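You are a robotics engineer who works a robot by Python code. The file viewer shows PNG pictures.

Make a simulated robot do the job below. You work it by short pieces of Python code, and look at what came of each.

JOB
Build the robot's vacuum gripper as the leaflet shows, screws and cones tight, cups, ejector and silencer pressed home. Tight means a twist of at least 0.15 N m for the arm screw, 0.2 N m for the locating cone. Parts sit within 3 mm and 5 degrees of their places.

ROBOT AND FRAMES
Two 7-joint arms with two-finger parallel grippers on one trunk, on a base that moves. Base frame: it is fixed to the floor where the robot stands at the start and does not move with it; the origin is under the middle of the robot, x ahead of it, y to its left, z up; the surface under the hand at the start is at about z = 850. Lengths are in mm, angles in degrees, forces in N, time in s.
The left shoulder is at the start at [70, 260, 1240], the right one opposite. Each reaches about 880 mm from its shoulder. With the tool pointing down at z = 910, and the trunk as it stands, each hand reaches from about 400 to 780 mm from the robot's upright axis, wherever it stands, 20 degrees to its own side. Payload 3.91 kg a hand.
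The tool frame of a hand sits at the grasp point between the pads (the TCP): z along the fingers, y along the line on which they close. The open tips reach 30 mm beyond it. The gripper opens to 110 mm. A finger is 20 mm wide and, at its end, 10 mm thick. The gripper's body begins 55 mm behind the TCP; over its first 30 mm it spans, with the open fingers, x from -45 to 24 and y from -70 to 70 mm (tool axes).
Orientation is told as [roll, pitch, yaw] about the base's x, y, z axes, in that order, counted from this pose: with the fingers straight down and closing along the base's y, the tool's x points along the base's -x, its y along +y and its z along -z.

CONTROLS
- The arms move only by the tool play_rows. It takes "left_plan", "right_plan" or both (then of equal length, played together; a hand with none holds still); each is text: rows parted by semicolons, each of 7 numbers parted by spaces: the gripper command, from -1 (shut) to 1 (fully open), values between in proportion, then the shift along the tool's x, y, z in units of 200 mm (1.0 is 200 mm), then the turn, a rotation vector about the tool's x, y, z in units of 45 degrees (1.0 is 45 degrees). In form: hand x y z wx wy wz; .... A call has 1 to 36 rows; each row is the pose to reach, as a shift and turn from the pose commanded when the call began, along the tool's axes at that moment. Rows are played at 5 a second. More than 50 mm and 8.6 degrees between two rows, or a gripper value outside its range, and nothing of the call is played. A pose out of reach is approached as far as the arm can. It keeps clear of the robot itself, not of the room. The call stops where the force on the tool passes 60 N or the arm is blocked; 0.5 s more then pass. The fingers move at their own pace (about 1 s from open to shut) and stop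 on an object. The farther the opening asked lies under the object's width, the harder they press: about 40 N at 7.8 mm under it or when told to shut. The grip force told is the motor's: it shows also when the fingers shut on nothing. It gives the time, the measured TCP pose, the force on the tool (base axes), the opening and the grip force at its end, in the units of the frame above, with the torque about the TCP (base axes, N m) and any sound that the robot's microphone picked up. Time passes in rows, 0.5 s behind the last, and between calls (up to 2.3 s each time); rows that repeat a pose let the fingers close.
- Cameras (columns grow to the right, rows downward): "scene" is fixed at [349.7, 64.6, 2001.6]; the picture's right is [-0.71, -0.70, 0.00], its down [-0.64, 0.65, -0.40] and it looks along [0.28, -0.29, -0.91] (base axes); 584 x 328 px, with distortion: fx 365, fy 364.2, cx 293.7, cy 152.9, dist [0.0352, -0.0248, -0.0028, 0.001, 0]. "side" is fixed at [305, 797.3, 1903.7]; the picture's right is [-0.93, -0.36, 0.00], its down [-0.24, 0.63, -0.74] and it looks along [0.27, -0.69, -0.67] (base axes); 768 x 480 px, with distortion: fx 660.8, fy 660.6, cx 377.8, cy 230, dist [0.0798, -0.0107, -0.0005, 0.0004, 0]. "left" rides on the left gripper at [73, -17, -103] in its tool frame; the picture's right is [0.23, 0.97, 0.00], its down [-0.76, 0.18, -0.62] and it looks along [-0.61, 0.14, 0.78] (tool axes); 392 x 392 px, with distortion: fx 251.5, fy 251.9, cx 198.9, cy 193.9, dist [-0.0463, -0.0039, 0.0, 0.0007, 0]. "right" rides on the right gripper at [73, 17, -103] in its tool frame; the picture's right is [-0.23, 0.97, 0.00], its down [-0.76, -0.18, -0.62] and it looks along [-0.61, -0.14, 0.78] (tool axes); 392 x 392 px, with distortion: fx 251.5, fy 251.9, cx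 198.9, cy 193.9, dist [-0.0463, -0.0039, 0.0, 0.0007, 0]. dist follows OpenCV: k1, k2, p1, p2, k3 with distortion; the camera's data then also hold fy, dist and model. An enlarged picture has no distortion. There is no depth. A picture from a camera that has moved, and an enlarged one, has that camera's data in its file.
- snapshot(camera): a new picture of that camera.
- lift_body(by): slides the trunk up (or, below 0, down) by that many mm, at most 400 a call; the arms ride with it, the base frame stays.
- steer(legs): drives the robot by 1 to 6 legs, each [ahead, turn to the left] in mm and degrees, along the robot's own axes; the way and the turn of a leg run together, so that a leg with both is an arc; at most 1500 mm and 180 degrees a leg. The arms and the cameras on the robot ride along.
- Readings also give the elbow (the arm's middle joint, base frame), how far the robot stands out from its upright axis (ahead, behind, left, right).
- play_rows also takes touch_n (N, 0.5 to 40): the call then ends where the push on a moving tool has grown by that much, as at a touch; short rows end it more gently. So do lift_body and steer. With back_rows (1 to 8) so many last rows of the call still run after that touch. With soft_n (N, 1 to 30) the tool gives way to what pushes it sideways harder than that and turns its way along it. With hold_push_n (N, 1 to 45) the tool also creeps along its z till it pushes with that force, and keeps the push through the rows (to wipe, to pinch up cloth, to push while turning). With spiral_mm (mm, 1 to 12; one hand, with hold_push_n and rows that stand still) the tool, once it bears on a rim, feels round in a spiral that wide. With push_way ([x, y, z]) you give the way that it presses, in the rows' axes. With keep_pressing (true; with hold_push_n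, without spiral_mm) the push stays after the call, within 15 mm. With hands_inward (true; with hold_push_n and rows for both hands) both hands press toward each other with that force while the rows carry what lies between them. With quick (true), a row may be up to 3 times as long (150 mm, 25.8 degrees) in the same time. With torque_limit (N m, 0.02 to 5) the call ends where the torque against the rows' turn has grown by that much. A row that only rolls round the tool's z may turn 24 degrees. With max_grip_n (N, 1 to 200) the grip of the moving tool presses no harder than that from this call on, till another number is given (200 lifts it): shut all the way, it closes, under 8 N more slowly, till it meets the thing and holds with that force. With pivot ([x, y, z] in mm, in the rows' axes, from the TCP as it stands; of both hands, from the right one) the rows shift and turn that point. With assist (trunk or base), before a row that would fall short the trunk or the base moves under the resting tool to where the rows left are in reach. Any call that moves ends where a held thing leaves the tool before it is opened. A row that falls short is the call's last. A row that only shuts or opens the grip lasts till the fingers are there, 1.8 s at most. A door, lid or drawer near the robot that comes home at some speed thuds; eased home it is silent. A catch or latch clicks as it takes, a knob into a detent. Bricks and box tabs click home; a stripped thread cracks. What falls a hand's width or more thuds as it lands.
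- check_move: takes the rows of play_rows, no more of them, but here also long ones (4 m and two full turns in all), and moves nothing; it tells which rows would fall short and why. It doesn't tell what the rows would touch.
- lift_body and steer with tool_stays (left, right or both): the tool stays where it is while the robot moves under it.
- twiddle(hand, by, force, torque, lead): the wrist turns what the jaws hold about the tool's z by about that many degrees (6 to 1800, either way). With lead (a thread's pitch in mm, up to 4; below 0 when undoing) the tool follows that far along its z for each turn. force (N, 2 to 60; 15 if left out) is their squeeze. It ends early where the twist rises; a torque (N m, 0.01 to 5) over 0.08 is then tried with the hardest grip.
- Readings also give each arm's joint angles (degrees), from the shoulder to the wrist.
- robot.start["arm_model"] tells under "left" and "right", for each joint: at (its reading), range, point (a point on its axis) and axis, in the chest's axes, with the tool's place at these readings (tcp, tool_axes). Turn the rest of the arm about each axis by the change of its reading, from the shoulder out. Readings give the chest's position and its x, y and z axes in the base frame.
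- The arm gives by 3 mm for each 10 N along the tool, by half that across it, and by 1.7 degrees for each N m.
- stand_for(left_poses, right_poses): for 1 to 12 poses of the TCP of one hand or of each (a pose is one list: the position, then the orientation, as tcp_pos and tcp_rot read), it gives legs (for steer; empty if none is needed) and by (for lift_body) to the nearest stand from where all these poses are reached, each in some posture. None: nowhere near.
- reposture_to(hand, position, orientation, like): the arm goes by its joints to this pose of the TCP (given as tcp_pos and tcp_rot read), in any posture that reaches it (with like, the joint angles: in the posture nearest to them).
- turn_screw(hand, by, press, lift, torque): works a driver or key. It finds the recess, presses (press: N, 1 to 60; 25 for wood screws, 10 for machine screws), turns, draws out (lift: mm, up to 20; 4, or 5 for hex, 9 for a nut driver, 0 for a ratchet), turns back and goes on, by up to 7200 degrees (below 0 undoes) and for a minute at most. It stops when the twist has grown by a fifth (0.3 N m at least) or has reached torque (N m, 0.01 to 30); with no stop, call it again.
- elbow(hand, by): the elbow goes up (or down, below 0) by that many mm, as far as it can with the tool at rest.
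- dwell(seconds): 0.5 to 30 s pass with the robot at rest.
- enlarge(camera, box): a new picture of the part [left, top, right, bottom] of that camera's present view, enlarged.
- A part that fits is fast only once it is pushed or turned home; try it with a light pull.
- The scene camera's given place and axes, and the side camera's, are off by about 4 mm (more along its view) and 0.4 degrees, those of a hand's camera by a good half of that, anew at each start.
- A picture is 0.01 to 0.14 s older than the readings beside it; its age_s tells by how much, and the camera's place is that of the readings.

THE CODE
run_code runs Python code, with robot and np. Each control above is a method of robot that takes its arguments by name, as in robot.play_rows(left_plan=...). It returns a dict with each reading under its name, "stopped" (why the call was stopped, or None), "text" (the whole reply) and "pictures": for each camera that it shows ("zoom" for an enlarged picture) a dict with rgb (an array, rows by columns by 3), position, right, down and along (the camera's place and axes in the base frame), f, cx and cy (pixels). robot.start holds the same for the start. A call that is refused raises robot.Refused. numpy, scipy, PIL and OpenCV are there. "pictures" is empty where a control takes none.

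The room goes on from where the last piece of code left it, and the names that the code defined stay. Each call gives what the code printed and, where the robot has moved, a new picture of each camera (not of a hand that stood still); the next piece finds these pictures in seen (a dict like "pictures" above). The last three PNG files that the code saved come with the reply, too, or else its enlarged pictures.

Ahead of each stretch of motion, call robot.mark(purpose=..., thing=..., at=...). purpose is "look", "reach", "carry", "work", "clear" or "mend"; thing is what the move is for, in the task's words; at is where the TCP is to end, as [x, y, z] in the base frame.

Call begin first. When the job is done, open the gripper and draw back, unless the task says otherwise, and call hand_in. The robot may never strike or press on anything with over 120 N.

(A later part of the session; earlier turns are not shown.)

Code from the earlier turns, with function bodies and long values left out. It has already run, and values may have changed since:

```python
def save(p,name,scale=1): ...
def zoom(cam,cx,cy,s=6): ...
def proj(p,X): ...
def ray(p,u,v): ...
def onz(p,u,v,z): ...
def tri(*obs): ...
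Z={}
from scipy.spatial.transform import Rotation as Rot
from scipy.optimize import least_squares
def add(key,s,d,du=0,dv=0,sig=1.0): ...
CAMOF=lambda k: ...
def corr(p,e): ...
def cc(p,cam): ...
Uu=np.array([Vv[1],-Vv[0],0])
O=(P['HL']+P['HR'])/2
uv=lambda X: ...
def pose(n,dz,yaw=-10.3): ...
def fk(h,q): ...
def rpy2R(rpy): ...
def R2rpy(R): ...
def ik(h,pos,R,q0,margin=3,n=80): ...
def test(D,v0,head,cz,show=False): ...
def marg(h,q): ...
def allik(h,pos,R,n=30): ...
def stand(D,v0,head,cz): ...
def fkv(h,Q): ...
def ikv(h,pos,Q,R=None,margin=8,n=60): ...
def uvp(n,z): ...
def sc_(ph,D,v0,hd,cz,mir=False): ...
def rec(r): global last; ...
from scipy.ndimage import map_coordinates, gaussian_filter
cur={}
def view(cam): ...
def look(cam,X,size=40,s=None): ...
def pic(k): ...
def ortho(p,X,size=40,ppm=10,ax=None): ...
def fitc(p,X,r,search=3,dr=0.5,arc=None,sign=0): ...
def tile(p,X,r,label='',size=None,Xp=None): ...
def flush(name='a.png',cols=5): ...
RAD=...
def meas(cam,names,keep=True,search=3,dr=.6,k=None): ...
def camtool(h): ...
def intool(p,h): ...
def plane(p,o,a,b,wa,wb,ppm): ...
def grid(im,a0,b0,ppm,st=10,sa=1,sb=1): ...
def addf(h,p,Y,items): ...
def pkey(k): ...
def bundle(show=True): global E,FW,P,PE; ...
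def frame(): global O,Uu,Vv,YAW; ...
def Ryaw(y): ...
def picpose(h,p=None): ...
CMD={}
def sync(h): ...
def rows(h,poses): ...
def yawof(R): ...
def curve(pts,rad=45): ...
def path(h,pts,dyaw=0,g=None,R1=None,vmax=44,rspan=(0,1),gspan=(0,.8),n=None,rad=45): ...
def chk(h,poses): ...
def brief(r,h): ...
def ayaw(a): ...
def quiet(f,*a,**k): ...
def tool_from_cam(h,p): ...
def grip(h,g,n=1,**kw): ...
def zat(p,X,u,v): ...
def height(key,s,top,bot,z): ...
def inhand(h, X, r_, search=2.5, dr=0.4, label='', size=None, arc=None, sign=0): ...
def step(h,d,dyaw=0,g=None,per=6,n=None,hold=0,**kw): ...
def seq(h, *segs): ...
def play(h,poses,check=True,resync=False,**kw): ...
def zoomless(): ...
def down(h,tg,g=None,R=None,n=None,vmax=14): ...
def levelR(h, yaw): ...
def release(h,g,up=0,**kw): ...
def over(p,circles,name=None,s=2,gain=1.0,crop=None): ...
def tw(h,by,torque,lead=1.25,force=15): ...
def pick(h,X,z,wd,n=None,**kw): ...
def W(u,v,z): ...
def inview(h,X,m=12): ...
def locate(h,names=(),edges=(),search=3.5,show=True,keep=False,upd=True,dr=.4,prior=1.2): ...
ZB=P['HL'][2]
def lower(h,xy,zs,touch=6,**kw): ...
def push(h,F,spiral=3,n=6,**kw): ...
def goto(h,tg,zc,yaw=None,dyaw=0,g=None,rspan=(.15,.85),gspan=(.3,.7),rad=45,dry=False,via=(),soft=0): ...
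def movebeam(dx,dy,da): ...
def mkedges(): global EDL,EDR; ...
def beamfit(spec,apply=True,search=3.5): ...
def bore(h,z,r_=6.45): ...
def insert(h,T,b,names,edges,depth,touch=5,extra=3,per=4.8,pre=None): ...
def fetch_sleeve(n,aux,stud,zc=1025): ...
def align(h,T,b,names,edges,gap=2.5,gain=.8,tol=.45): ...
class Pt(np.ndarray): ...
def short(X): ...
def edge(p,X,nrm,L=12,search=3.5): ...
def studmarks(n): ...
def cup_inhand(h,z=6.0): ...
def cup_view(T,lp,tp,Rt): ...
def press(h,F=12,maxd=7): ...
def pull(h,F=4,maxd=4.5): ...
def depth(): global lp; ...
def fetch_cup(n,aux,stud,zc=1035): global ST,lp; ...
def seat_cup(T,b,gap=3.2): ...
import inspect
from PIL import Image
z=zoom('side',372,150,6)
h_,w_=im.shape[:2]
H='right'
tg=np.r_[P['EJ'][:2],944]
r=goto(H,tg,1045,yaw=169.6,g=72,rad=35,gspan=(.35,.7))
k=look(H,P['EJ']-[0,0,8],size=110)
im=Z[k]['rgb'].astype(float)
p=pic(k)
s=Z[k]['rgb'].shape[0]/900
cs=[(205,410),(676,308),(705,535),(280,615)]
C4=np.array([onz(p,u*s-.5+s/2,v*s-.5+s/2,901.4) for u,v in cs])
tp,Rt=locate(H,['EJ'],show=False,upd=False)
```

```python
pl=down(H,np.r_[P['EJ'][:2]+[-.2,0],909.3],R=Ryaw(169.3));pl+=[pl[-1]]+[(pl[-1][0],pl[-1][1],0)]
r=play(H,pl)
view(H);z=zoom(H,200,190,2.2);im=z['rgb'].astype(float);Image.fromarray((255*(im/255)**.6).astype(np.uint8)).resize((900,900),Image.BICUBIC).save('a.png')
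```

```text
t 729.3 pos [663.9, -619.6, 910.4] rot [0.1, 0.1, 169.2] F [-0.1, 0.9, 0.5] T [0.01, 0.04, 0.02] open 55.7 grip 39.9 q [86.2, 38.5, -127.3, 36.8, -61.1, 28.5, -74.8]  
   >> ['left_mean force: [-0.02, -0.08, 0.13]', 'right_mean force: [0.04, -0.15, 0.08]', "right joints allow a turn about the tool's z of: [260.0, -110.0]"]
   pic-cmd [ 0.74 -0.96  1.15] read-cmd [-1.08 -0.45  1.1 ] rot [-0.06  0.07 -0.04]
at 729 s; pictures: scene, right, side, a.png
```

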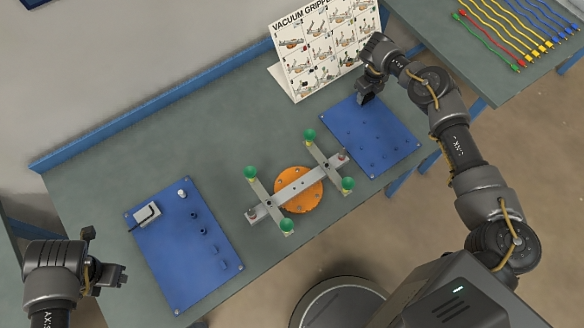

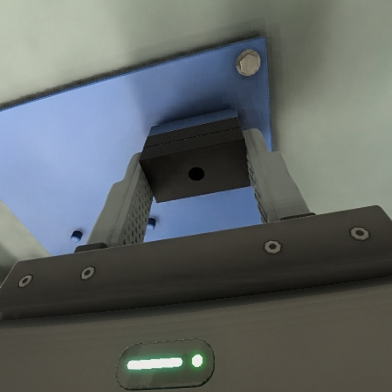

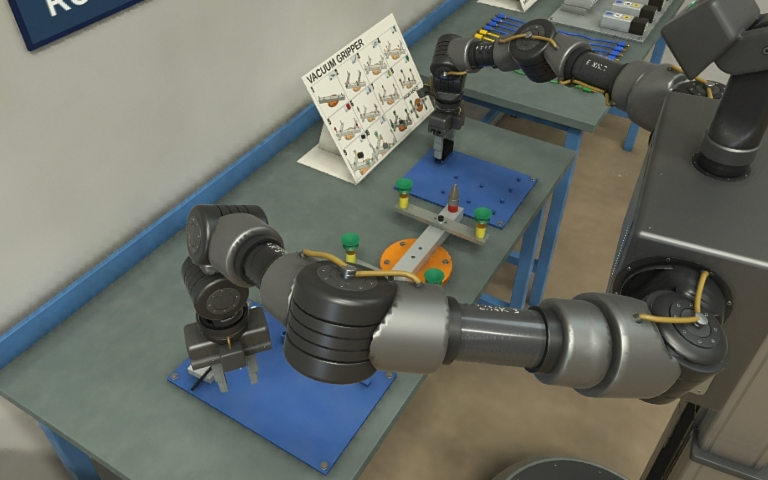

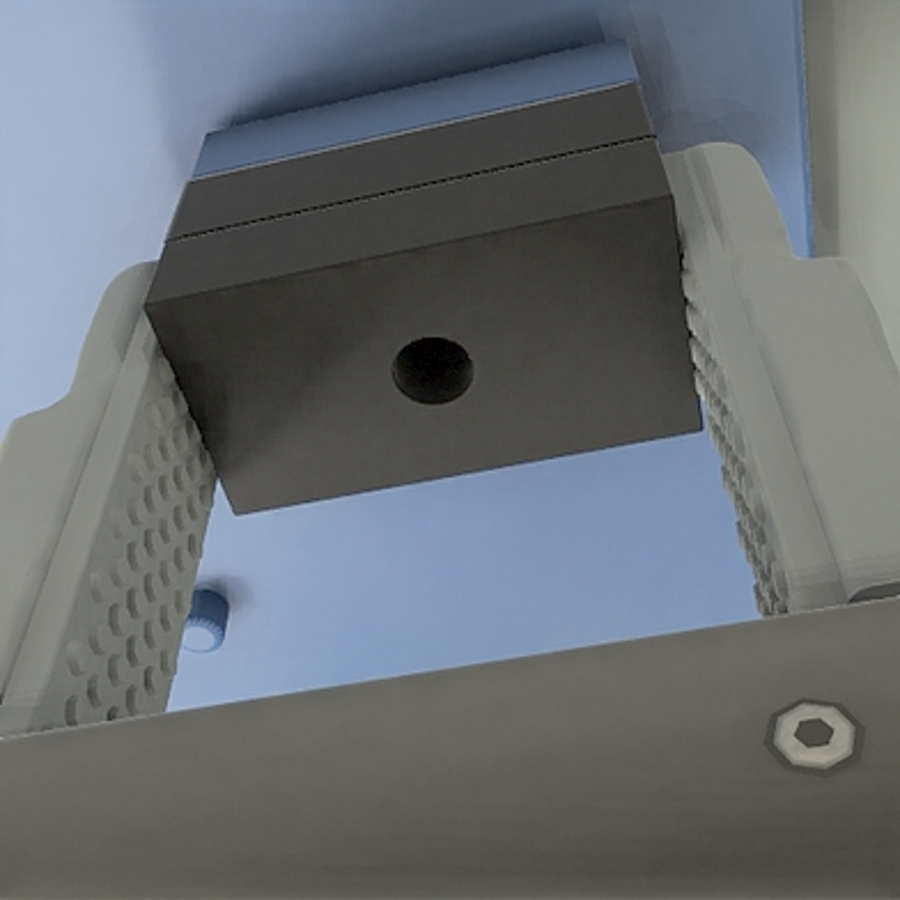

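```python
print({k:(np.round(uv(P[k]),1).tolist(),round(float(P[k][2]),1),RAD.get(k)) for k in P if np.linalg.norm(P[k][:2]-O[:2])<200})
for c in ['scene','side']: view(c)
beamfit({'scene':['EL','ER','hL','hR'],'side':['EL','ER','hR']},apply=False)
```

```text
{'BLf': ([19.5, 190.0, 897.2], 897.2, None), 'BLn': ([-20.4, 189.7, 897.2], 897.2, None), 'BRf': ([19.9, -189.8, 897.3], 897.3, None), 'BRn': ([-19.9, -189.5, 897.3], 897.3, None), 'EL': ([-0.1, 16.1, 897.3], 897.3, 4.35), 'ER': ([-0.1, -15.9, 897.4], 897.4, 4.35), 'HL': ([-0.1, 110.0, 897.3], 897.3, 4.35), 'HR': ([0.1, -110.0, 897.4], 897.4, 4.35), 'PLf': ([12.9, 110.0, 907.4], 907.4, None), 'PLn': ([-13.1, 109.8, 907.4], 907.4, None), 'PRf': ([12.9, -109.8, 907.3], 907.3, None), 'PRn': ([-13.2, -109.6, 907.4], 907.4, None), 'TL': ([-0.0, 171.8, 931.4], 931.4, 2.8), 'TR': ([-0.1, -171.7, 931.3], 931.3, 2.8), 'ffl': ([54.7, 35.3, 871.5], 871.5, 8), 'ffr': ([54.9, -34.8, 871.5], 871.5, 8), 'fnl': ([-55.1, 34.8, 871.4], 871.4, 8), 'fnr': ([-55.0, -34.9, 871.5], 871.5, 8), 'aRh': ([0.1, -110.4, 909.0], 909.0, 4.55), 'aRhf': ([13.1, -110.2, 909.0], 909.0, 3.45), 'aRhn': ([-13.0, -110.2, 909.0], 909.0, 3.45), 'aRfs': ([98.2, -110.5, 951.7], 951.7, 3.6), 'aRns': ([-97.8, -110.4, 951.7], 951.7, 3.6), 'aLh': ([0.4, 110.5, 909.0], 909.0, 4.55), 'aLhf': ([13.2, 110.3, 909.0], 909.0, 3.45), 'aLhn': ([-12.9, 110.5, 909.0], 909.0, 3.45), 'aLfs': ([98.2, 110.4, 951.7], 951.7, 3.6), 'aLns': ([-97.8, 109.9, 951.7], 951.7, 3.6), 'wR': ([2.1, -110.3, 911.8], 911.8, 4.5), 'wL': ([-0.5, 110.3, 911.8], 911.8, 4.5), 'hL': ([-0.1, 110.0, 919.6], 919.6, 6.48), 'hR': ([0.1, -110.0, 919.7], 919.7, 6.48)}
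beam moved [-0.02  0.05] deg -0.09 res [ 0.06 -0.13  0.14 -0.26 -0.14  0.05  0.05 -0.05  0.04 -0.02 -0.01  0.
 -0.14  0.42]
at 729 s; pictures: 1226_zoom.png, 1227_zoom.png, 1228_zoom.png
```

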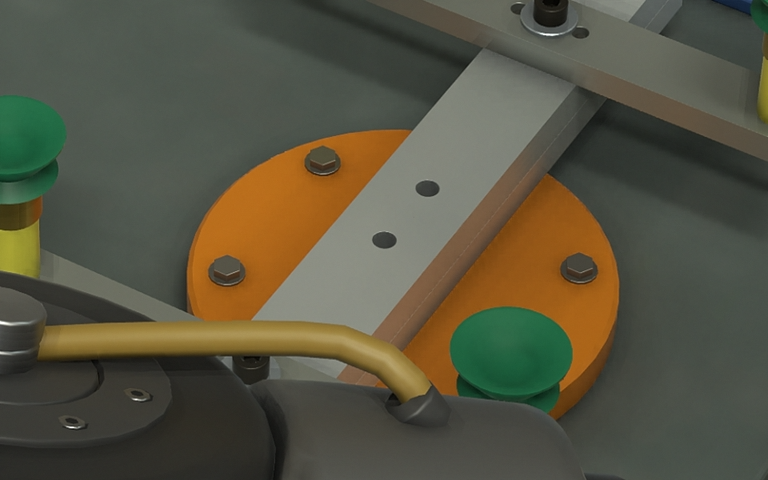

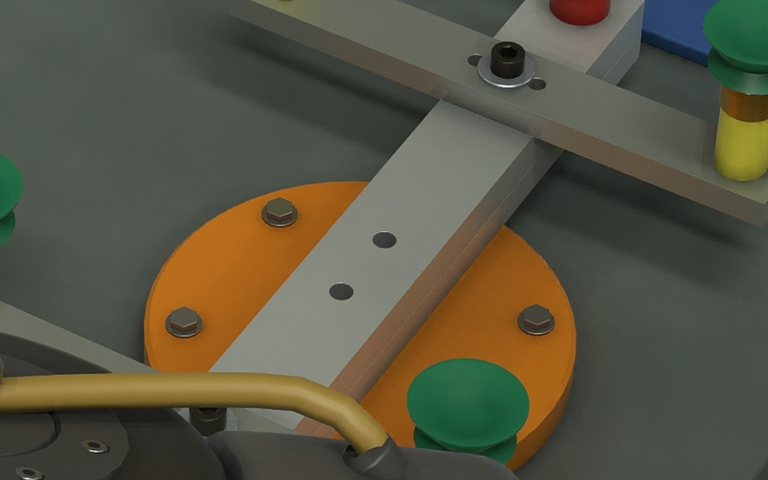

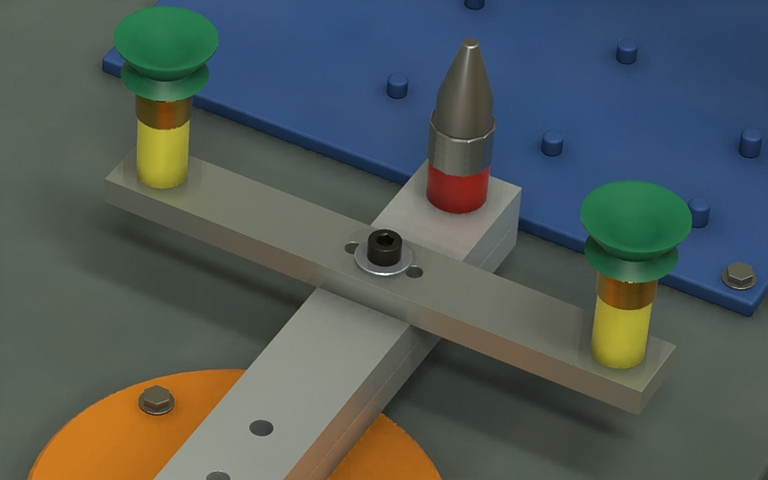

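```python
def ejfit(x0=None,show='a.png'):
    view(H);z=zoom(H,200,170,2.6);p=intool(z,H);im=gaussian_filter(np.asarray(p['rgb']).astype(float)**.6,(.6,.6,0))
    def box(x):
        R=Rot.from_rotvec(np.radians(x[3:6])).as_matrix();hh=x[6]
        f=lambda a,b,c:x[:3]+R@np.array([a,b,c])
        return f,hh
    x=np.array([0,0,9.,0,0,0,30.]) if x0 is None else x0.copy()
    def E(x):
        f,hh=box(x)
        return [(f(-15,-26,0),f(-15,26,0)),(f(15,-26,0),f(15,26,0)),(f(15,-26,hh),f(15,26,hh)),(f(-13,-28,0),f(13,-28,0)),(f(-13,28,0),f(13,28,0)),(f(15,-28,2),f(15,-28,hh-2)),(f(15,28,2),f(15,28,hh-2))]
    for it,S in enumerate([9,4,2.5]):
        pts=[]
        for j,(a,b) in enumerate(E(x)):
            qa,qb=proj(p,a),proj(p,b);t=(qb-qa)/np.linalg.norm(qb-qa);n=np.array([-t[1],t[0]])
            for c in np.linspace(.1,.9,5):
                q0=qa+(qb-qa)*c;ds=np.arange(-S,S+.01,.25);al=np.linspace(-.09,.09,15)*np.linalg.norm(qb-qa)
                Q=q0[None,None]+ds[:,None,None]*n+al[None,:,None]*t
                def sm(Q): return np.stack([map_coordinates(im[...,ch],[Q[...,1]-.5,Q[...,0]-.5],order=1,mode='nearest') for ch in range(3)],-1).mean(1)
                g=np.linalg.norm(sm(Q+n*.9)-sm(Q-n*.9),axis=-1);i=g.argmax();pts.append((j,q0+ds[i]*n,g[i]))
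        def res(x):
            e=E(x);r=[]
            for j,q,g in pts:
                qa,qb=proj(p,e[j][0]),proj(p,e[j][1]);t=(qb-qa)/np.linalg.norm(qb-qa);r.append(((q-qa)@[-t[1],t[0]])*min(1,g/1.5)/.3)
            return np.r_[r,x[3:6]/.5,(x[6]-30)/1]
        s=least_squares(res,x,loss='soft_l1');x=s.x
    f,hh=box(x);print('ej',x,'rms',np.sqrt(np.mean(s.fun**2))*.3)
    Y,rr,sc=fitc(p,x[:3],4.4,1.5,.4);print('hole',Y,rr,sc)
    from PIL import ImageDraw
    I=Image.fromarray((255*(p['rgb']/255.)**.6).astype(np.uint8)).resize((1176,1176),Image.BICUBIC);D=ImageDraw.Draw(I)
    for a,b in E(x): D.line([tuple(proj(p,a)*3),tuple(proj(p,b)*3)],fill=(255,0,0))
    for j,q,g in pts: D.ellipse([*(q*3-2),*(q*3+2)],fill=(0,255,0))
    I.save(show);return x
TL_=[];xe=ejfit()
```

```text
ej [-0.01 -0.11  9.63  0.5  -0.61  0.14 29.76] rms 0.24816735517350416
hole [-0.21 -0.26  9.63] 4.467837970425375 5.751289454072664
at 729 s; pictures: a.png
```

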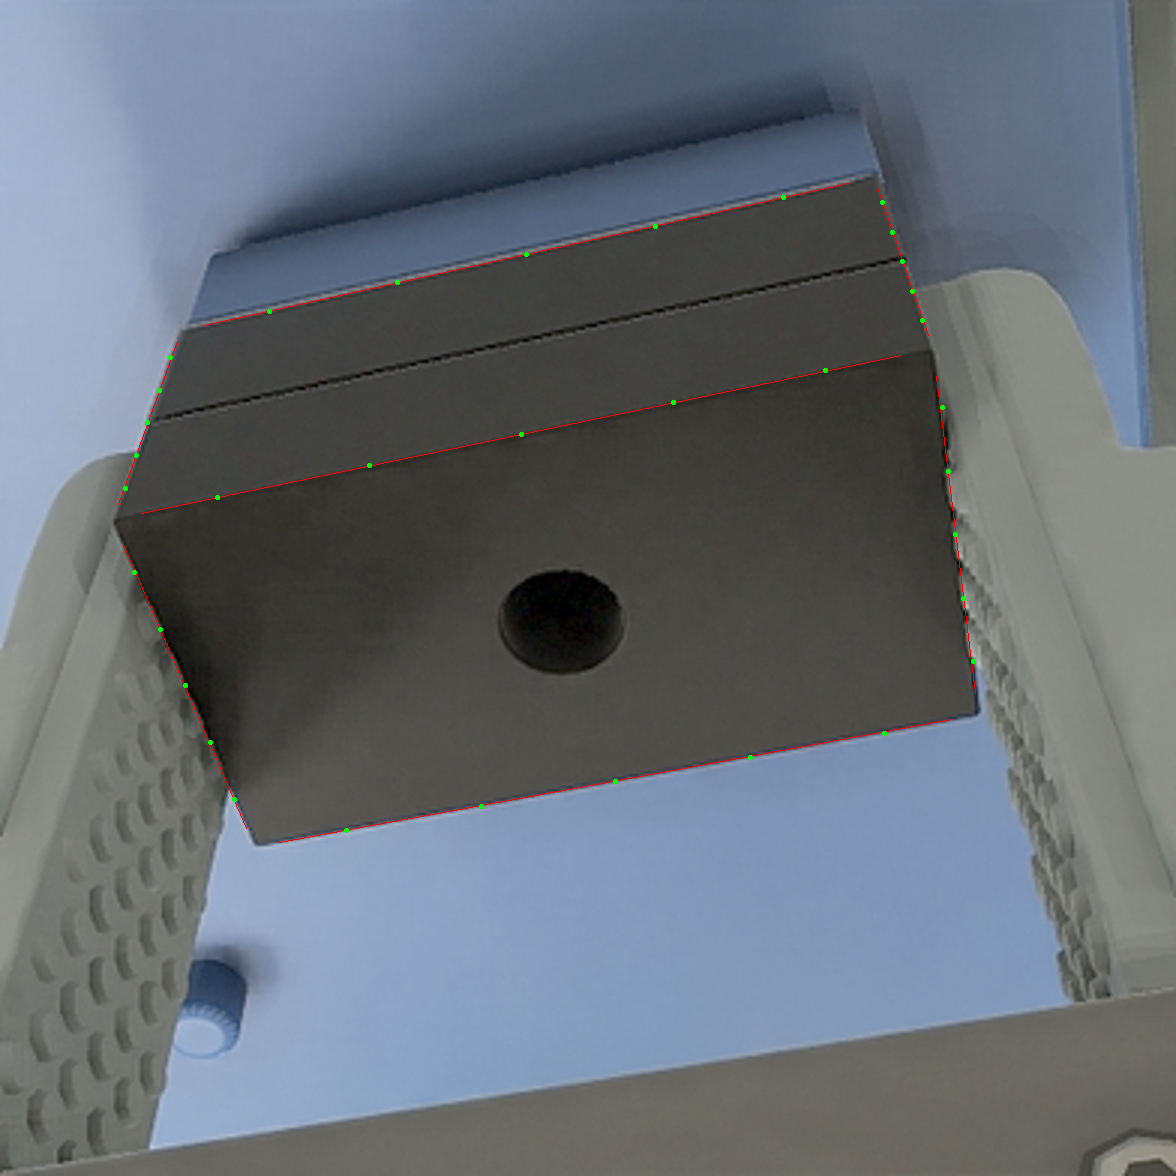

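```python
T=(P['EL']+P['ER'])/2;T[2]=ZB
b=np.array([-.25,-.3,51.6])
robot.mark(purpose='carry',thing='ejector',at=[*T[:2],937])
yw=180+YAW+0.0;print(yw)
tg=T-Ryaw(yw)@b+[0,0,8]
r=goto(H,tg,1052,yaw=yw,rad=45,soft=10)
xe=ejfit(xe)
tp,Rt=locate(H,['ffl','ffr','hL','hR'],[(W(20,50,ZB),Uu),(W(20,-50,ZB),Uu),(W(-20,50,ZB),Uu),(W(-20,-50,ZB),Uu)],dr=.15,upd=False);flush('b.png') if 'name' in inspect.signature(flush).parameters else flush()
print(T-(tp+Rt@b))
```

```text
169.23065198629146
t 734.1 pos [600.5, -208.4, 959.1] rot [0.1, 0.1, 169.2] F [-0.3, -0.7, -0.6] T [0.02, -0.01, -0.02] open 55.7 grip 39.9 q [97.0, 19.4, -116.5, 99.2, -65.2, 2.7, -2.9]  
   >> ["right joints allow a turn about the tool's z of: [180.0, -180.0]"]
   pic-cmd [-0.1  -0.87  1.17] read-cmd [-1.75 -0.36  2.17] rot [-0.   -0.    0.03]
ej [ 0.22 -0.1   9.35 -0.05 -0.38 -0.04 29.68] rms 0.30279450039518774
hole [ 0.03 -0.22  9.35] 4.47981870628279 4.679395014339892
   ffl d [ 0.35 -3.56] r 7.85 s 4.9 
   ffr d [ 0.37 -2.  ] r 7.85 s 4.0 DROPPED
   hL d [ 0.93 -1.16] r 6.30 s 10.3 
   hR d [ 0.99 -0.91] r 6.39 s 8.1 
   edge [ 20.  50. 897.] d 1.04 s 271
   edge [ 20. -50. 897.] d 1.00 s 58
   edge [-20.  50. 897.] d -1.84 s 1
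   edge [-20. -50. 897.] d 1.12 s 63
   tool [ 601.42 -207.8   958.38] cmd [ 602.25 -208.04  956.93] corr [-0.73  1.11  0.29] res [-0.4  -2.37  0.1   0.23  0.08  0.04  0.02 -0.02  0.03]
[ 0.83 -0.24 -9.46]
at 734 s; pictures: scene, right, side, a.png, b.png
```

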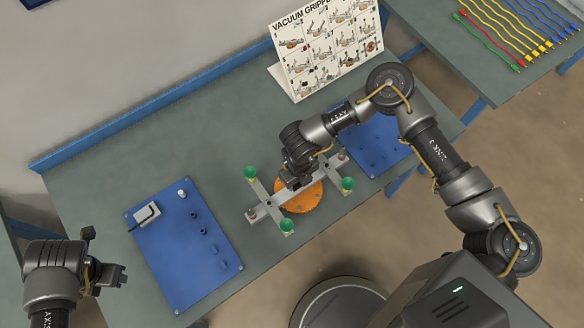

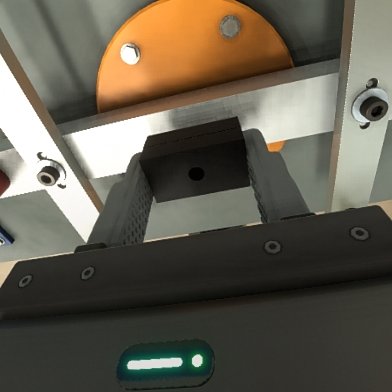

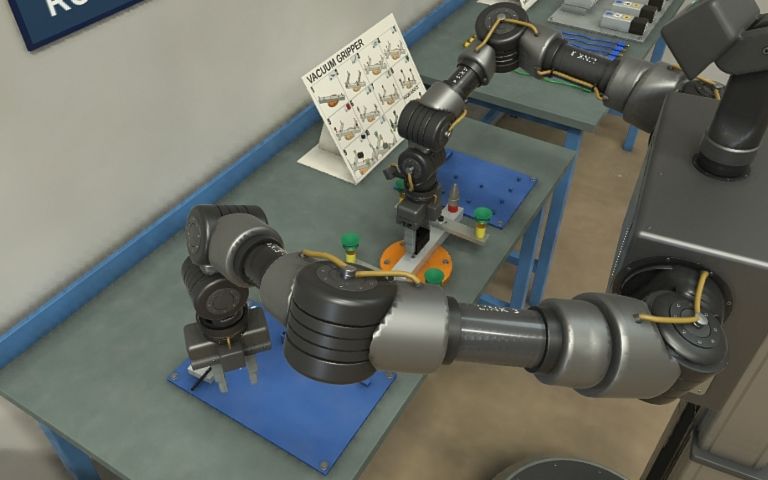

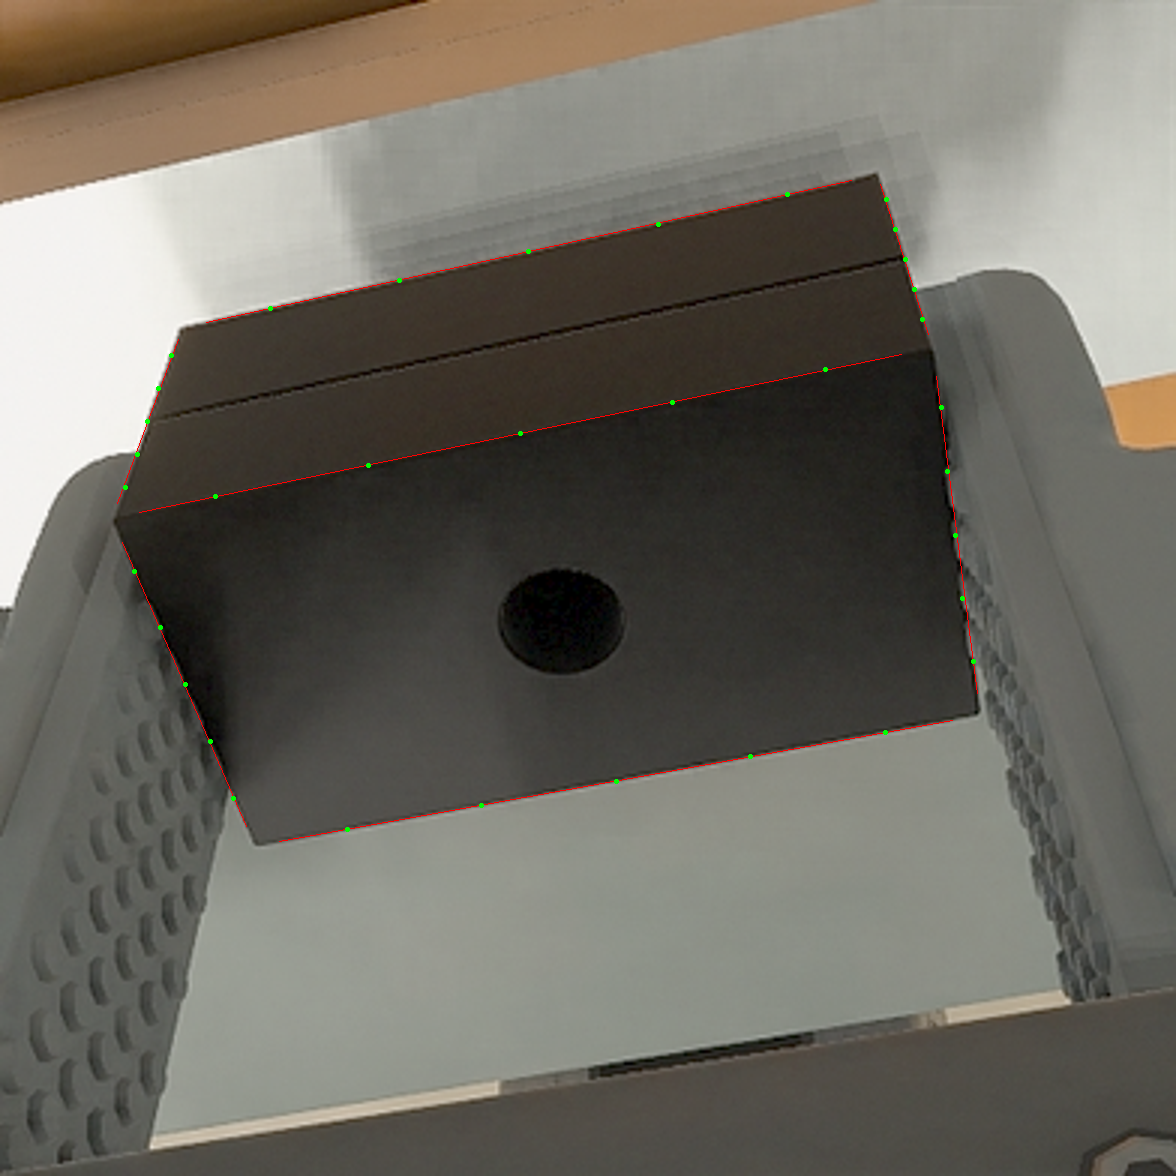

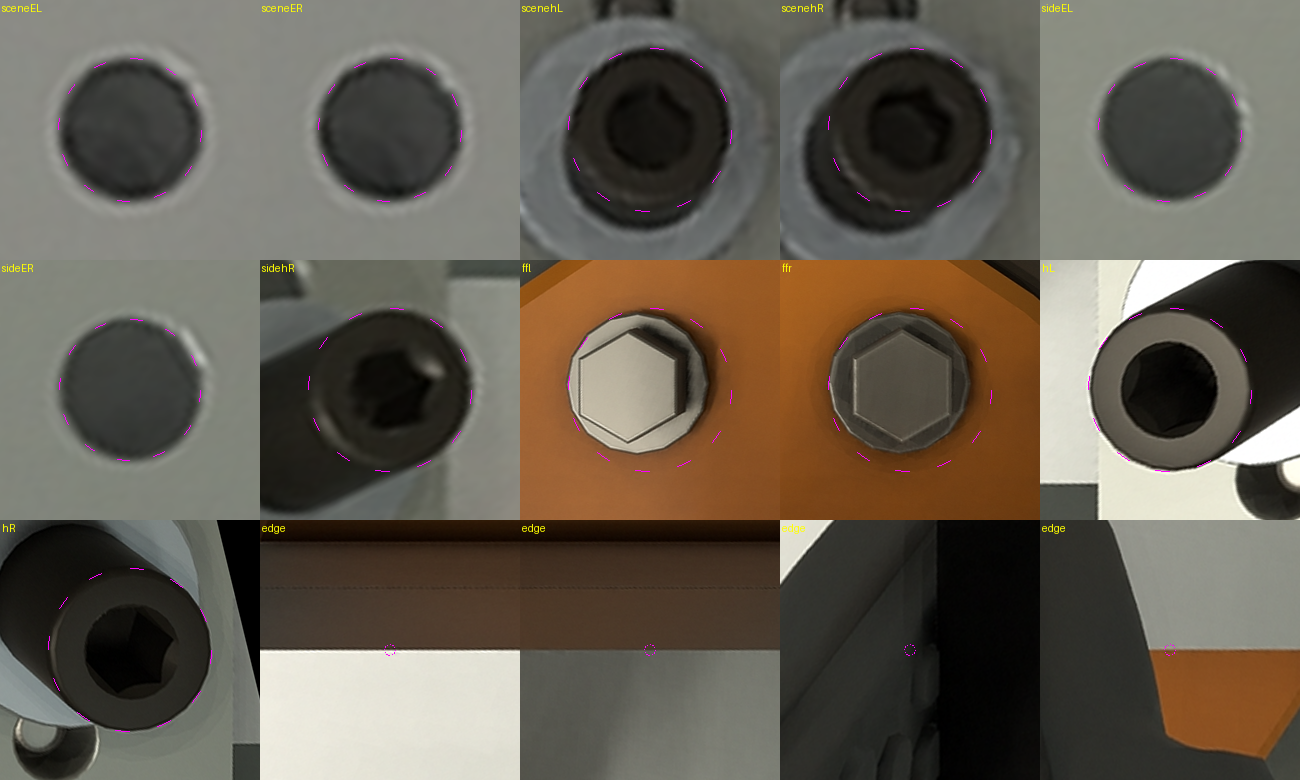

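```python
view('side');k=look('side',T+[0,0,12],s=6);p=pic(k)
b=np.array([-.2,-.2,51.3])
from PIL import ImageDraw
im=(255*(Z[k]['rgb']/255.)**.7).astype(np.uint8);h_,w_=im.shape[:2];I=Image.fromarray(im[h_//2-120:h_//2+120,w_//2-120:w_//2+120]).resize((960,960),Image.BICUBIC);D=ImageDraw.Draw(I)
for sgn in (1,-1):
    c=tp+Rt@(b+[0,16*sgn,0]);th=np.linspace(0,2*np.pi,24)
    for q in proj(p,c+4*np.stack([np.cos(th),np.sin(th),0*th],1)):
        q=(q-[w_//2-120,h_//2-120])*4;D.ellipse([*(q-1.5),*(q+1.5)],fill=(255,0,0))
I.save('a.png')
NM=['hL','hR'];ED=[(W(20,50,ZB),Uu),(W(20,-50,ZB),Uu),(W(20,0,ZB),Uu),(W(-20,-55,ZB),Uu)]
tp,Rt=locate(H,NM,ED,dr=.15,upd=False,show=False);print(T-(tp+Rt@b))
```

```text
hL d [ 0.93 -1.16] r 6.30 s 9.8 
   hR d [ 0.99 -0.91] r 6.39 s 8.3 
   edge [ 20.  50. 897.] d 1.04 s 237
   edge [ 20. -50. 897.] d 1.00 s 57
   edge [ 20.   0. 897.] d 1.00 s 52
   edge [-20. -55. 897.] d 1.16 s 98
   tool [ 601.32 -207.93  958.28] cmd [ 602.25 -208.04  956.93] corr [-0.83  0.98  0.19] res [ 0.04  0.01  0.05 -0.03 -0.02 -0.06 -0.06  0.06]
[ 0.9  -0.   -9.65]
at 734 s; pictures: a.png
```

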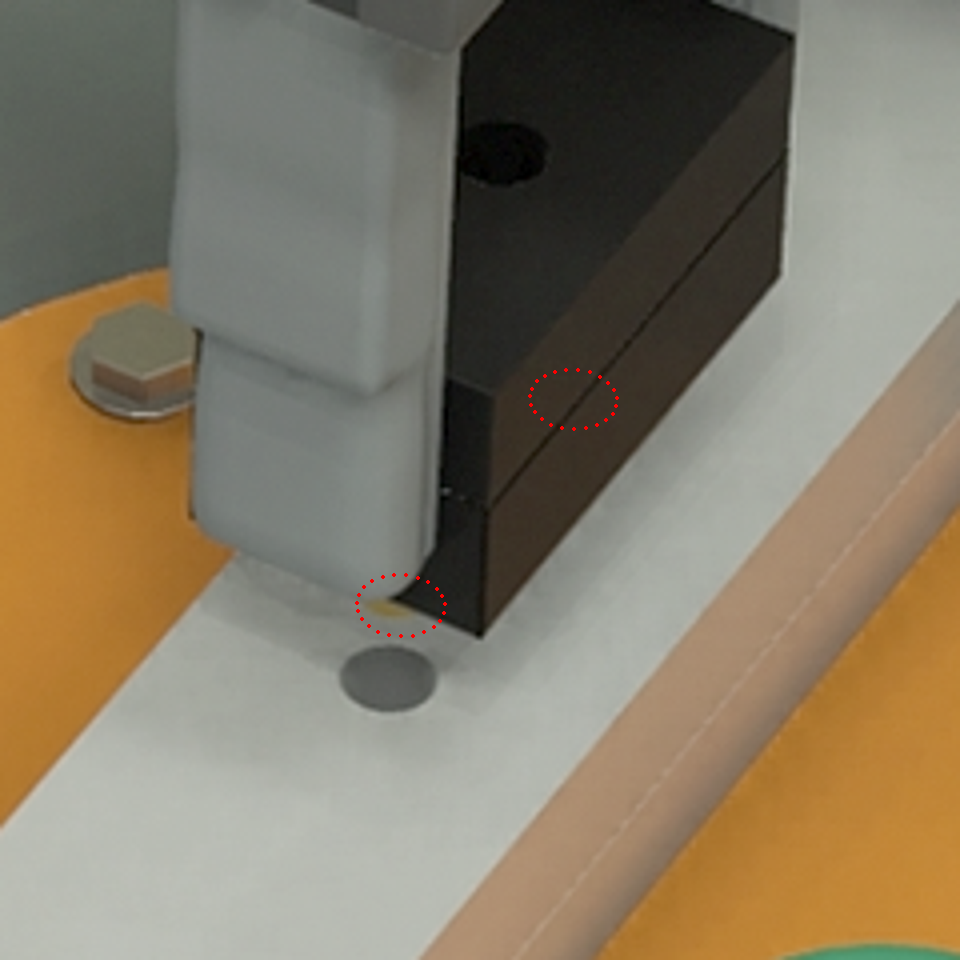

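```python
b=np.array([-.2,-.2,49.4])
pre=align(H,T,b,NM,ED,gap=2.6,gain=.8)
print(pre[2], np.degrees(np.arctan2(pre[1][1,0],pre[1][0,0])))
```

```text
offset [  0.87  -0.02 -11.65]
t 734.8 pos [604.1, -208.3, 949.3] rot [0.1, 0.1, 169.4] F [0.0, -1.1, -1.0] T [0.0, 0.01, 0.02] open 55.7 grip 40.3 q [96.0, 19.1, -116.9, 98.0, -64.7, 2.2, -3.7]  
   >> ["right joints allow a turn about the tool's z of: [180.0, -180.0]"]
   pic-cmd [ 1.76 -1.13 -1.87] read-cmd [ 2.05 -0.38 -0.03] rot [-0.1   0.01  0.09]
  offset [-1.76 -0.09 -2.73]
t 735.2 pos [602.8, -207.4, 949.1] rot [0.1, 0.2, 169.2] F [-0.4, 0.1, -0.6] T [0.03, 0.03, -0.04] open 55.7 grip 40.4 q [95.9, 19.2, -116.9, 98.2, -64.6, 2.0, -3.6]  
   >> ["right joints allow a turn about the tool's z of: [180.0, -180.0]"]
   pic-cmd [-0.66 -0.24 -0.73] read-cmd [0.22 0.42 0.57] rot [-0.05 -0.15  0.01]
  offset [-0.59 -0.12 -2.26]
[-0.59 -0.12 -2.26] -10.757868294320318
at 735 s; pictures: scene, right, side, 1275_zoom.png, 1276_zoom.png, 1277_zoom.png
```

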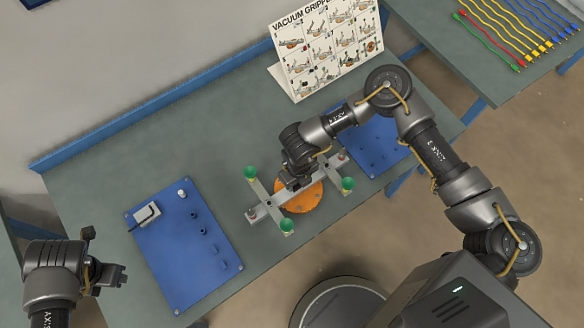

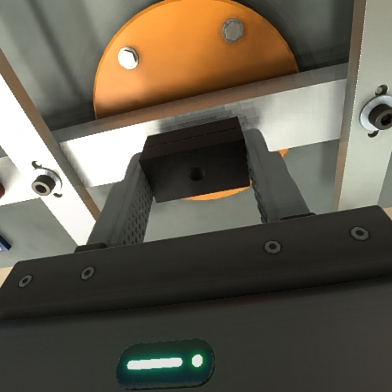

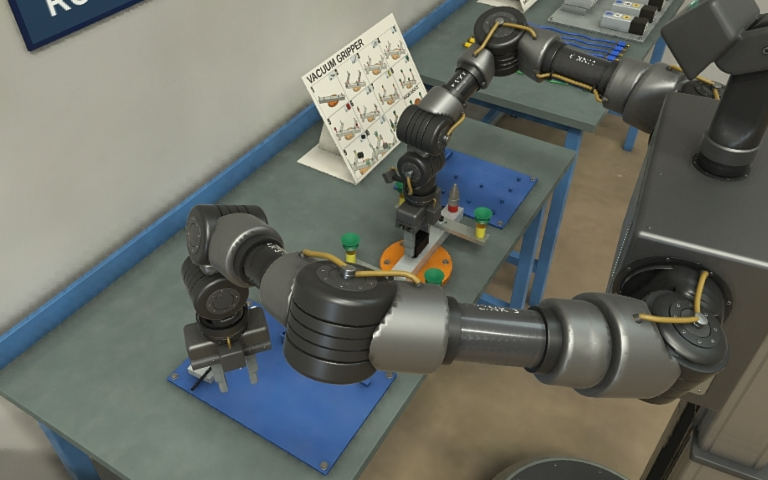

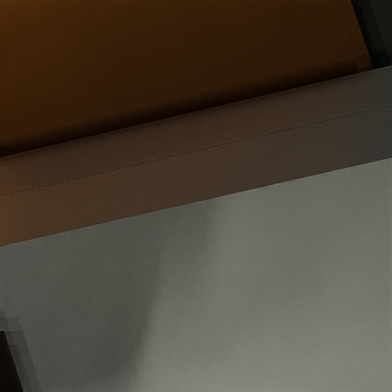

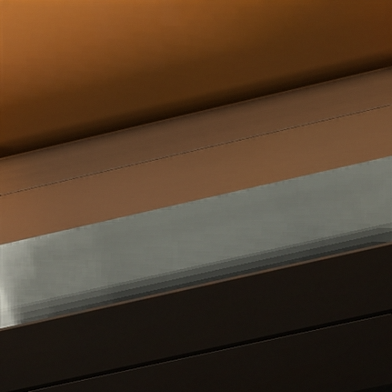

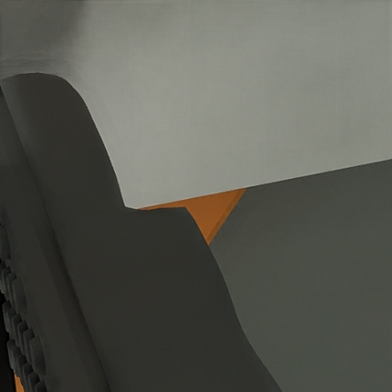

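```python
robot.mark(purpose='work',thing='ejector',at=[*T[:2],937])
d=pre[2];z0=CMD[H][0][2]
r=lower(H,CMD[H][0]+d*.9,[z0-.4,z0-1.3,z0-3.6,z0-7,z0-10.5,z0-13.5,z0-16],touch=6)
tp,Rt=quiet(locate,H,NM,ED,show=False,dr=.1,upd=False);print(T-(tp+Rt@b))
```

```text
t 737.2 pos [601.3, -209.6, 937.0] rot [0.1, 0.2, 169.2] F [0.7, 0.6, -2.7] T [0.03, -0.02, 0.01] open 55.7 grip 39.8 q [94.5, 19.0, -117.2, 97.4, -64.0, 0.8, -4.1] STOP stopped in row 7 (right hand): the force on the tool changed by as much as was asked; the commanded pose now lies on the row's line, as far along as the tool got
   >> ["right joints allow a turn about the tool's z of: [180.0, -180.0]", 'heard: snap', "stopped in row 7 (right hand): the force on the tool changed by as much as was asked; the commanded pose now lies on the row's line, as far along as the tool got"]
   now [ 602.15 -207.88  936.43] pic [ 601.03 -208.45  935.87]
[ 0.43  0.36 10.13]
at 737 s; pictures: scene, right, side, 1285_zoom.png, 1286_zoom.png, 1287_zoom.png
```

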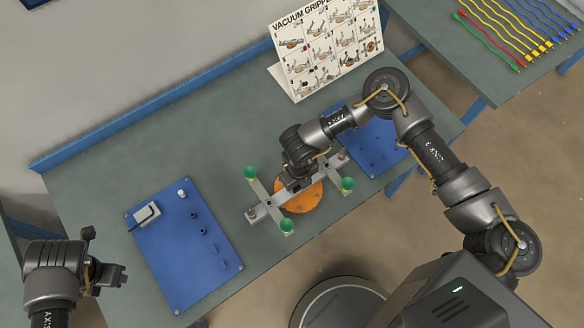

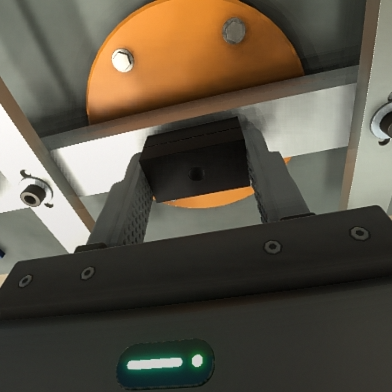

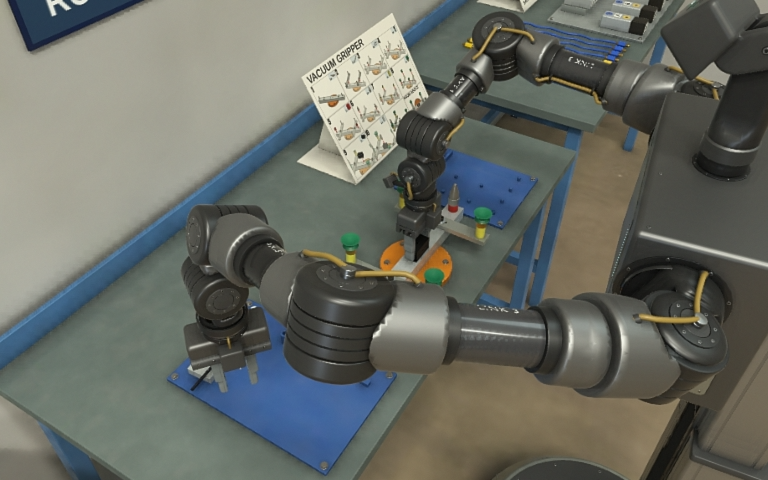

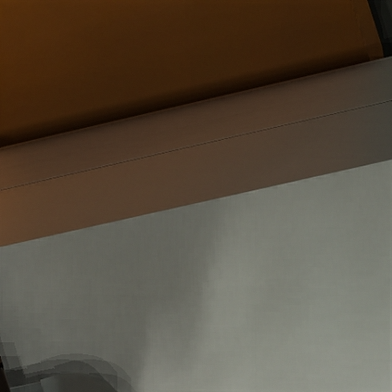

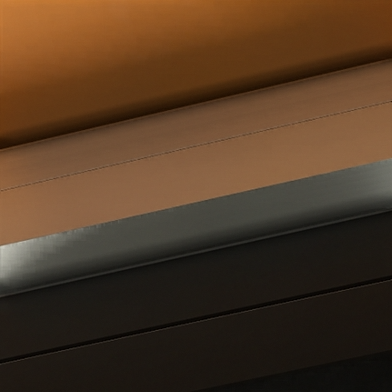

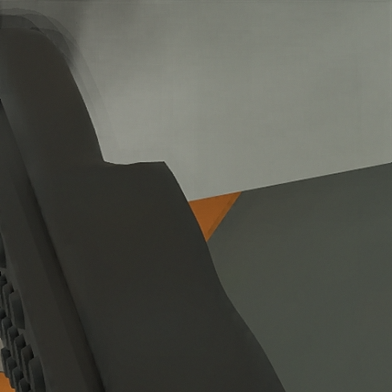

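```python
r=press(H,15,maxd=8.4)
tp,Rt=quiet(locate,H,NM,ED,show=False,dr=.1,upd=False);print(T-(tp+Rt@b))
r=pull(H,5,maxd=6)
tp,Rt=quiet(locate,H,NM,ED,show=False,dr=.1,upd=False);print(T-(tp+Rt@b))
xe=ejfit(xe)
print({k:r[k] for k in ['robot x, y, heading','stands out','chest position','trunk travel left (down, up)','left_joint angles','right_joint angles','left_tcp_pos','left_tcp_rot']})
```

```text
t 739.0 pos [601.3, -209.6, 937.0] rot [0.1, 0.2, 169.2] F [-0.6, -0.2, 0.6] T [0.02, -0.04, 0.02] open 55.7 grip 40.3 q [94.4, 19.0, -117.1, 97.3, -64.1, 0.8, -4.2] STOP stopped in row 6 (right hand): the force on the tool changed by as much as was asked; the commanded pose now lies on the row's line, as far along as the tool got
   >> ["right joints allow a turn about the tool's z of: [180.0, -180.0]", "stopped in row 6 (right hand): the force on the tool changed by as much as was asked; the commanded pose now lies on the row's line, as far along as the tool got"]
   now [ 602.15 -207.88  936.43] pic [ 601.03 -208.44  935.87]
[ 0.38  0.32 10.02]
t 740.1 pos [601.2, -209.6, 937.0] rot [0.1, 0.3, 169.2] F [2.9, 0.0, -1.7] T [0.0, -0.03, 0.01] open 55.7 grip 39.8 q [94.4, 19.1, -117.0, 97.6, -64.2, 0.6, -4.0] STOP stopped in row 3 (right hand): the force on the tool changed by as much as was asked; the commanded pose now lies on the row's line, as far along as the tool got
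   >> ["right joints allow a turn about the tool's z of: [180.0, -180.0]", "stopped in row 3 (right hand): the force on the tool changed by as much as was asked; the commanded pose now lies on the row's line, as far along as the tool got"]
   now [ 602.15 -207.88  936.42] pic [ 600.97 -208.44  935.85]
[ 0.39  0.4  10.07]
ej [ 0.2  -0.11  9.39 -0.02 -0.39 -0.11 29.46] rms 0.2769187713752961
hole [-0.14 -0.16  9.39] 4.469253796811407 3.7050597664171487
{'robot x, y, heading': [94.8, -24.4, -2.3], 'stands out': [697.0, 284.0, 531.0, 432.0], 'chest position': [94.3, -25.4, 1291.9], 'trunk travel left (down, up)': [-802.0, 138.0], 'left_joint angles': [110.4, 33.7, -121.6, 74.8, -75.4, 21.6, -98.2], 'right_joint angles': [94.4, 19.1, -117.0, 97.6, -64.2, 0.6, -4.0], 'left_tcp_pos': [717.3, 315.9, 1084.5], 'left_tcp_rot': [0.1, -0.3, 130.2]}
at 740 s; pictures: scene, side, a.png
```

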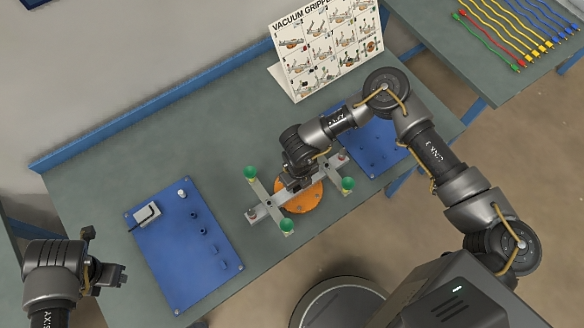

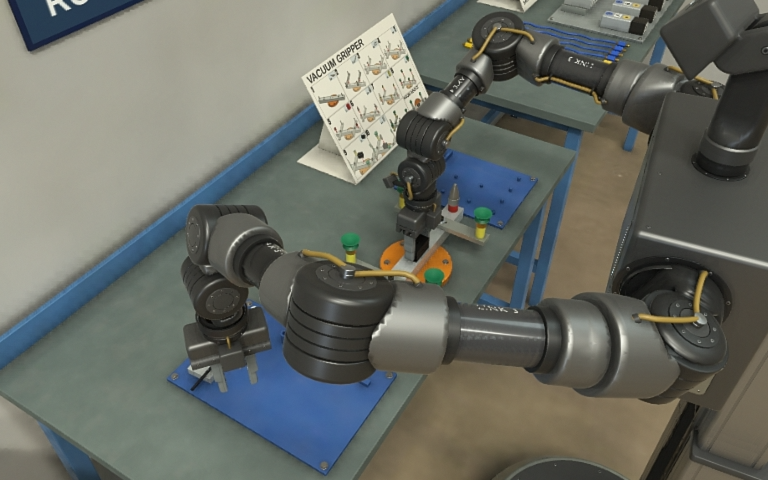

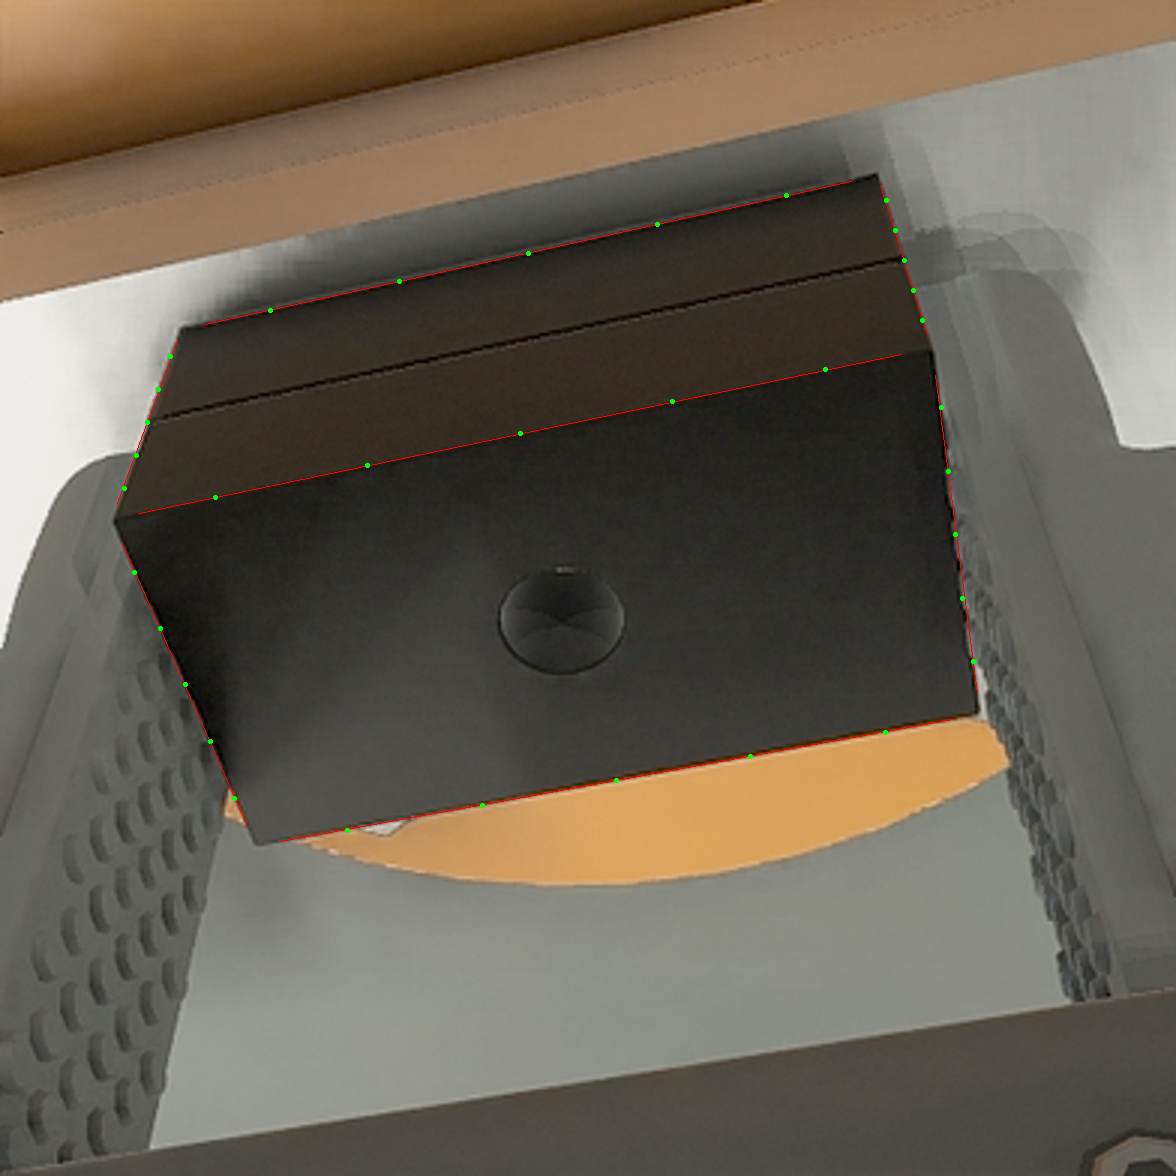

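```python
park=np.array([560,-400,1095.])
robot.mark(purpose='clear',thing='ejector',at=park.tolist())
grip('right',72)
p0=CMD['right'][0]
pl=path('right',[np.r_[p0[:2],1075],park],dyaw=-15,rspan=(.4,1),rad=50)
r=play('right',pl)
print(r['stands out'],r['right_elbow'],r['left_elbow'])
for c in ['scene','side']: view(c)
print(RAD.get('sil'))
print(robot.stand_for(left_poses=[[850,68,908,0,0,110],[850,68,1050,0,0,110],[602,-208,965,0,0,110]]))
```

```text
t 740.9 pos [599.9, -210.2, 936.8] rot [0.1, 0.3, 169.2] F [-0.1, -0.2, 0.7] T [0.0, 0.0, 0.01] open 72.4 grip 0.2 q [94.4, 19.3, -117.0, 97.8, -64.2, 0.6, -4.0]  
   >> ['left_mean force: [-0.04, -0.14, 0.21]', 'right_mean force: [0.9, 0.39, -1.06]', "right joints allow a turn about the tool's z of: [180.0, -180.0]"]
   pic-cmd [-1.19 -1.59 -0.55] read-cmd [-2.25 -2.32  0.38] rot [-0.05 -0.08  0.09]
t 743.4 pos [560.2, -397.4, 1094.2] rot [0.0, 0.3, 154.3] F [0.2, 0.4, 0.0] T [0.02, 0.0, -0.01] open 72.4 grip 0.1 q [119.1, 47.3, -120.7, 112.7, -74.6, 14.3, -4.8]  
   >> ["right joints allow a turn about the tool's z of: [170.0, -170.0]"]
   pic-cmd [ 1.09  1.38 -0.8 ] read-cmd [ 0.2  2.6 -0.8] rot [-0.04 -0.17  0.19]
[696.0, 284.0, 531.0, 599.0] [388.1, -559.7, 1412.1] [494.2, 407.0, 1389.5]
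None
{'stopped': None, 'text': 'legs: [[0.0, -26.6], [167.7, 0.0], [0.0, 26.6]]\nby: -100.0', 'legs': [[0.0, -26.6], [167.7, 0.0], [0.0, 26.6]], 'by': -100.0, 'pictures': {}}
at 743 s; pictures: scene, right, side
```

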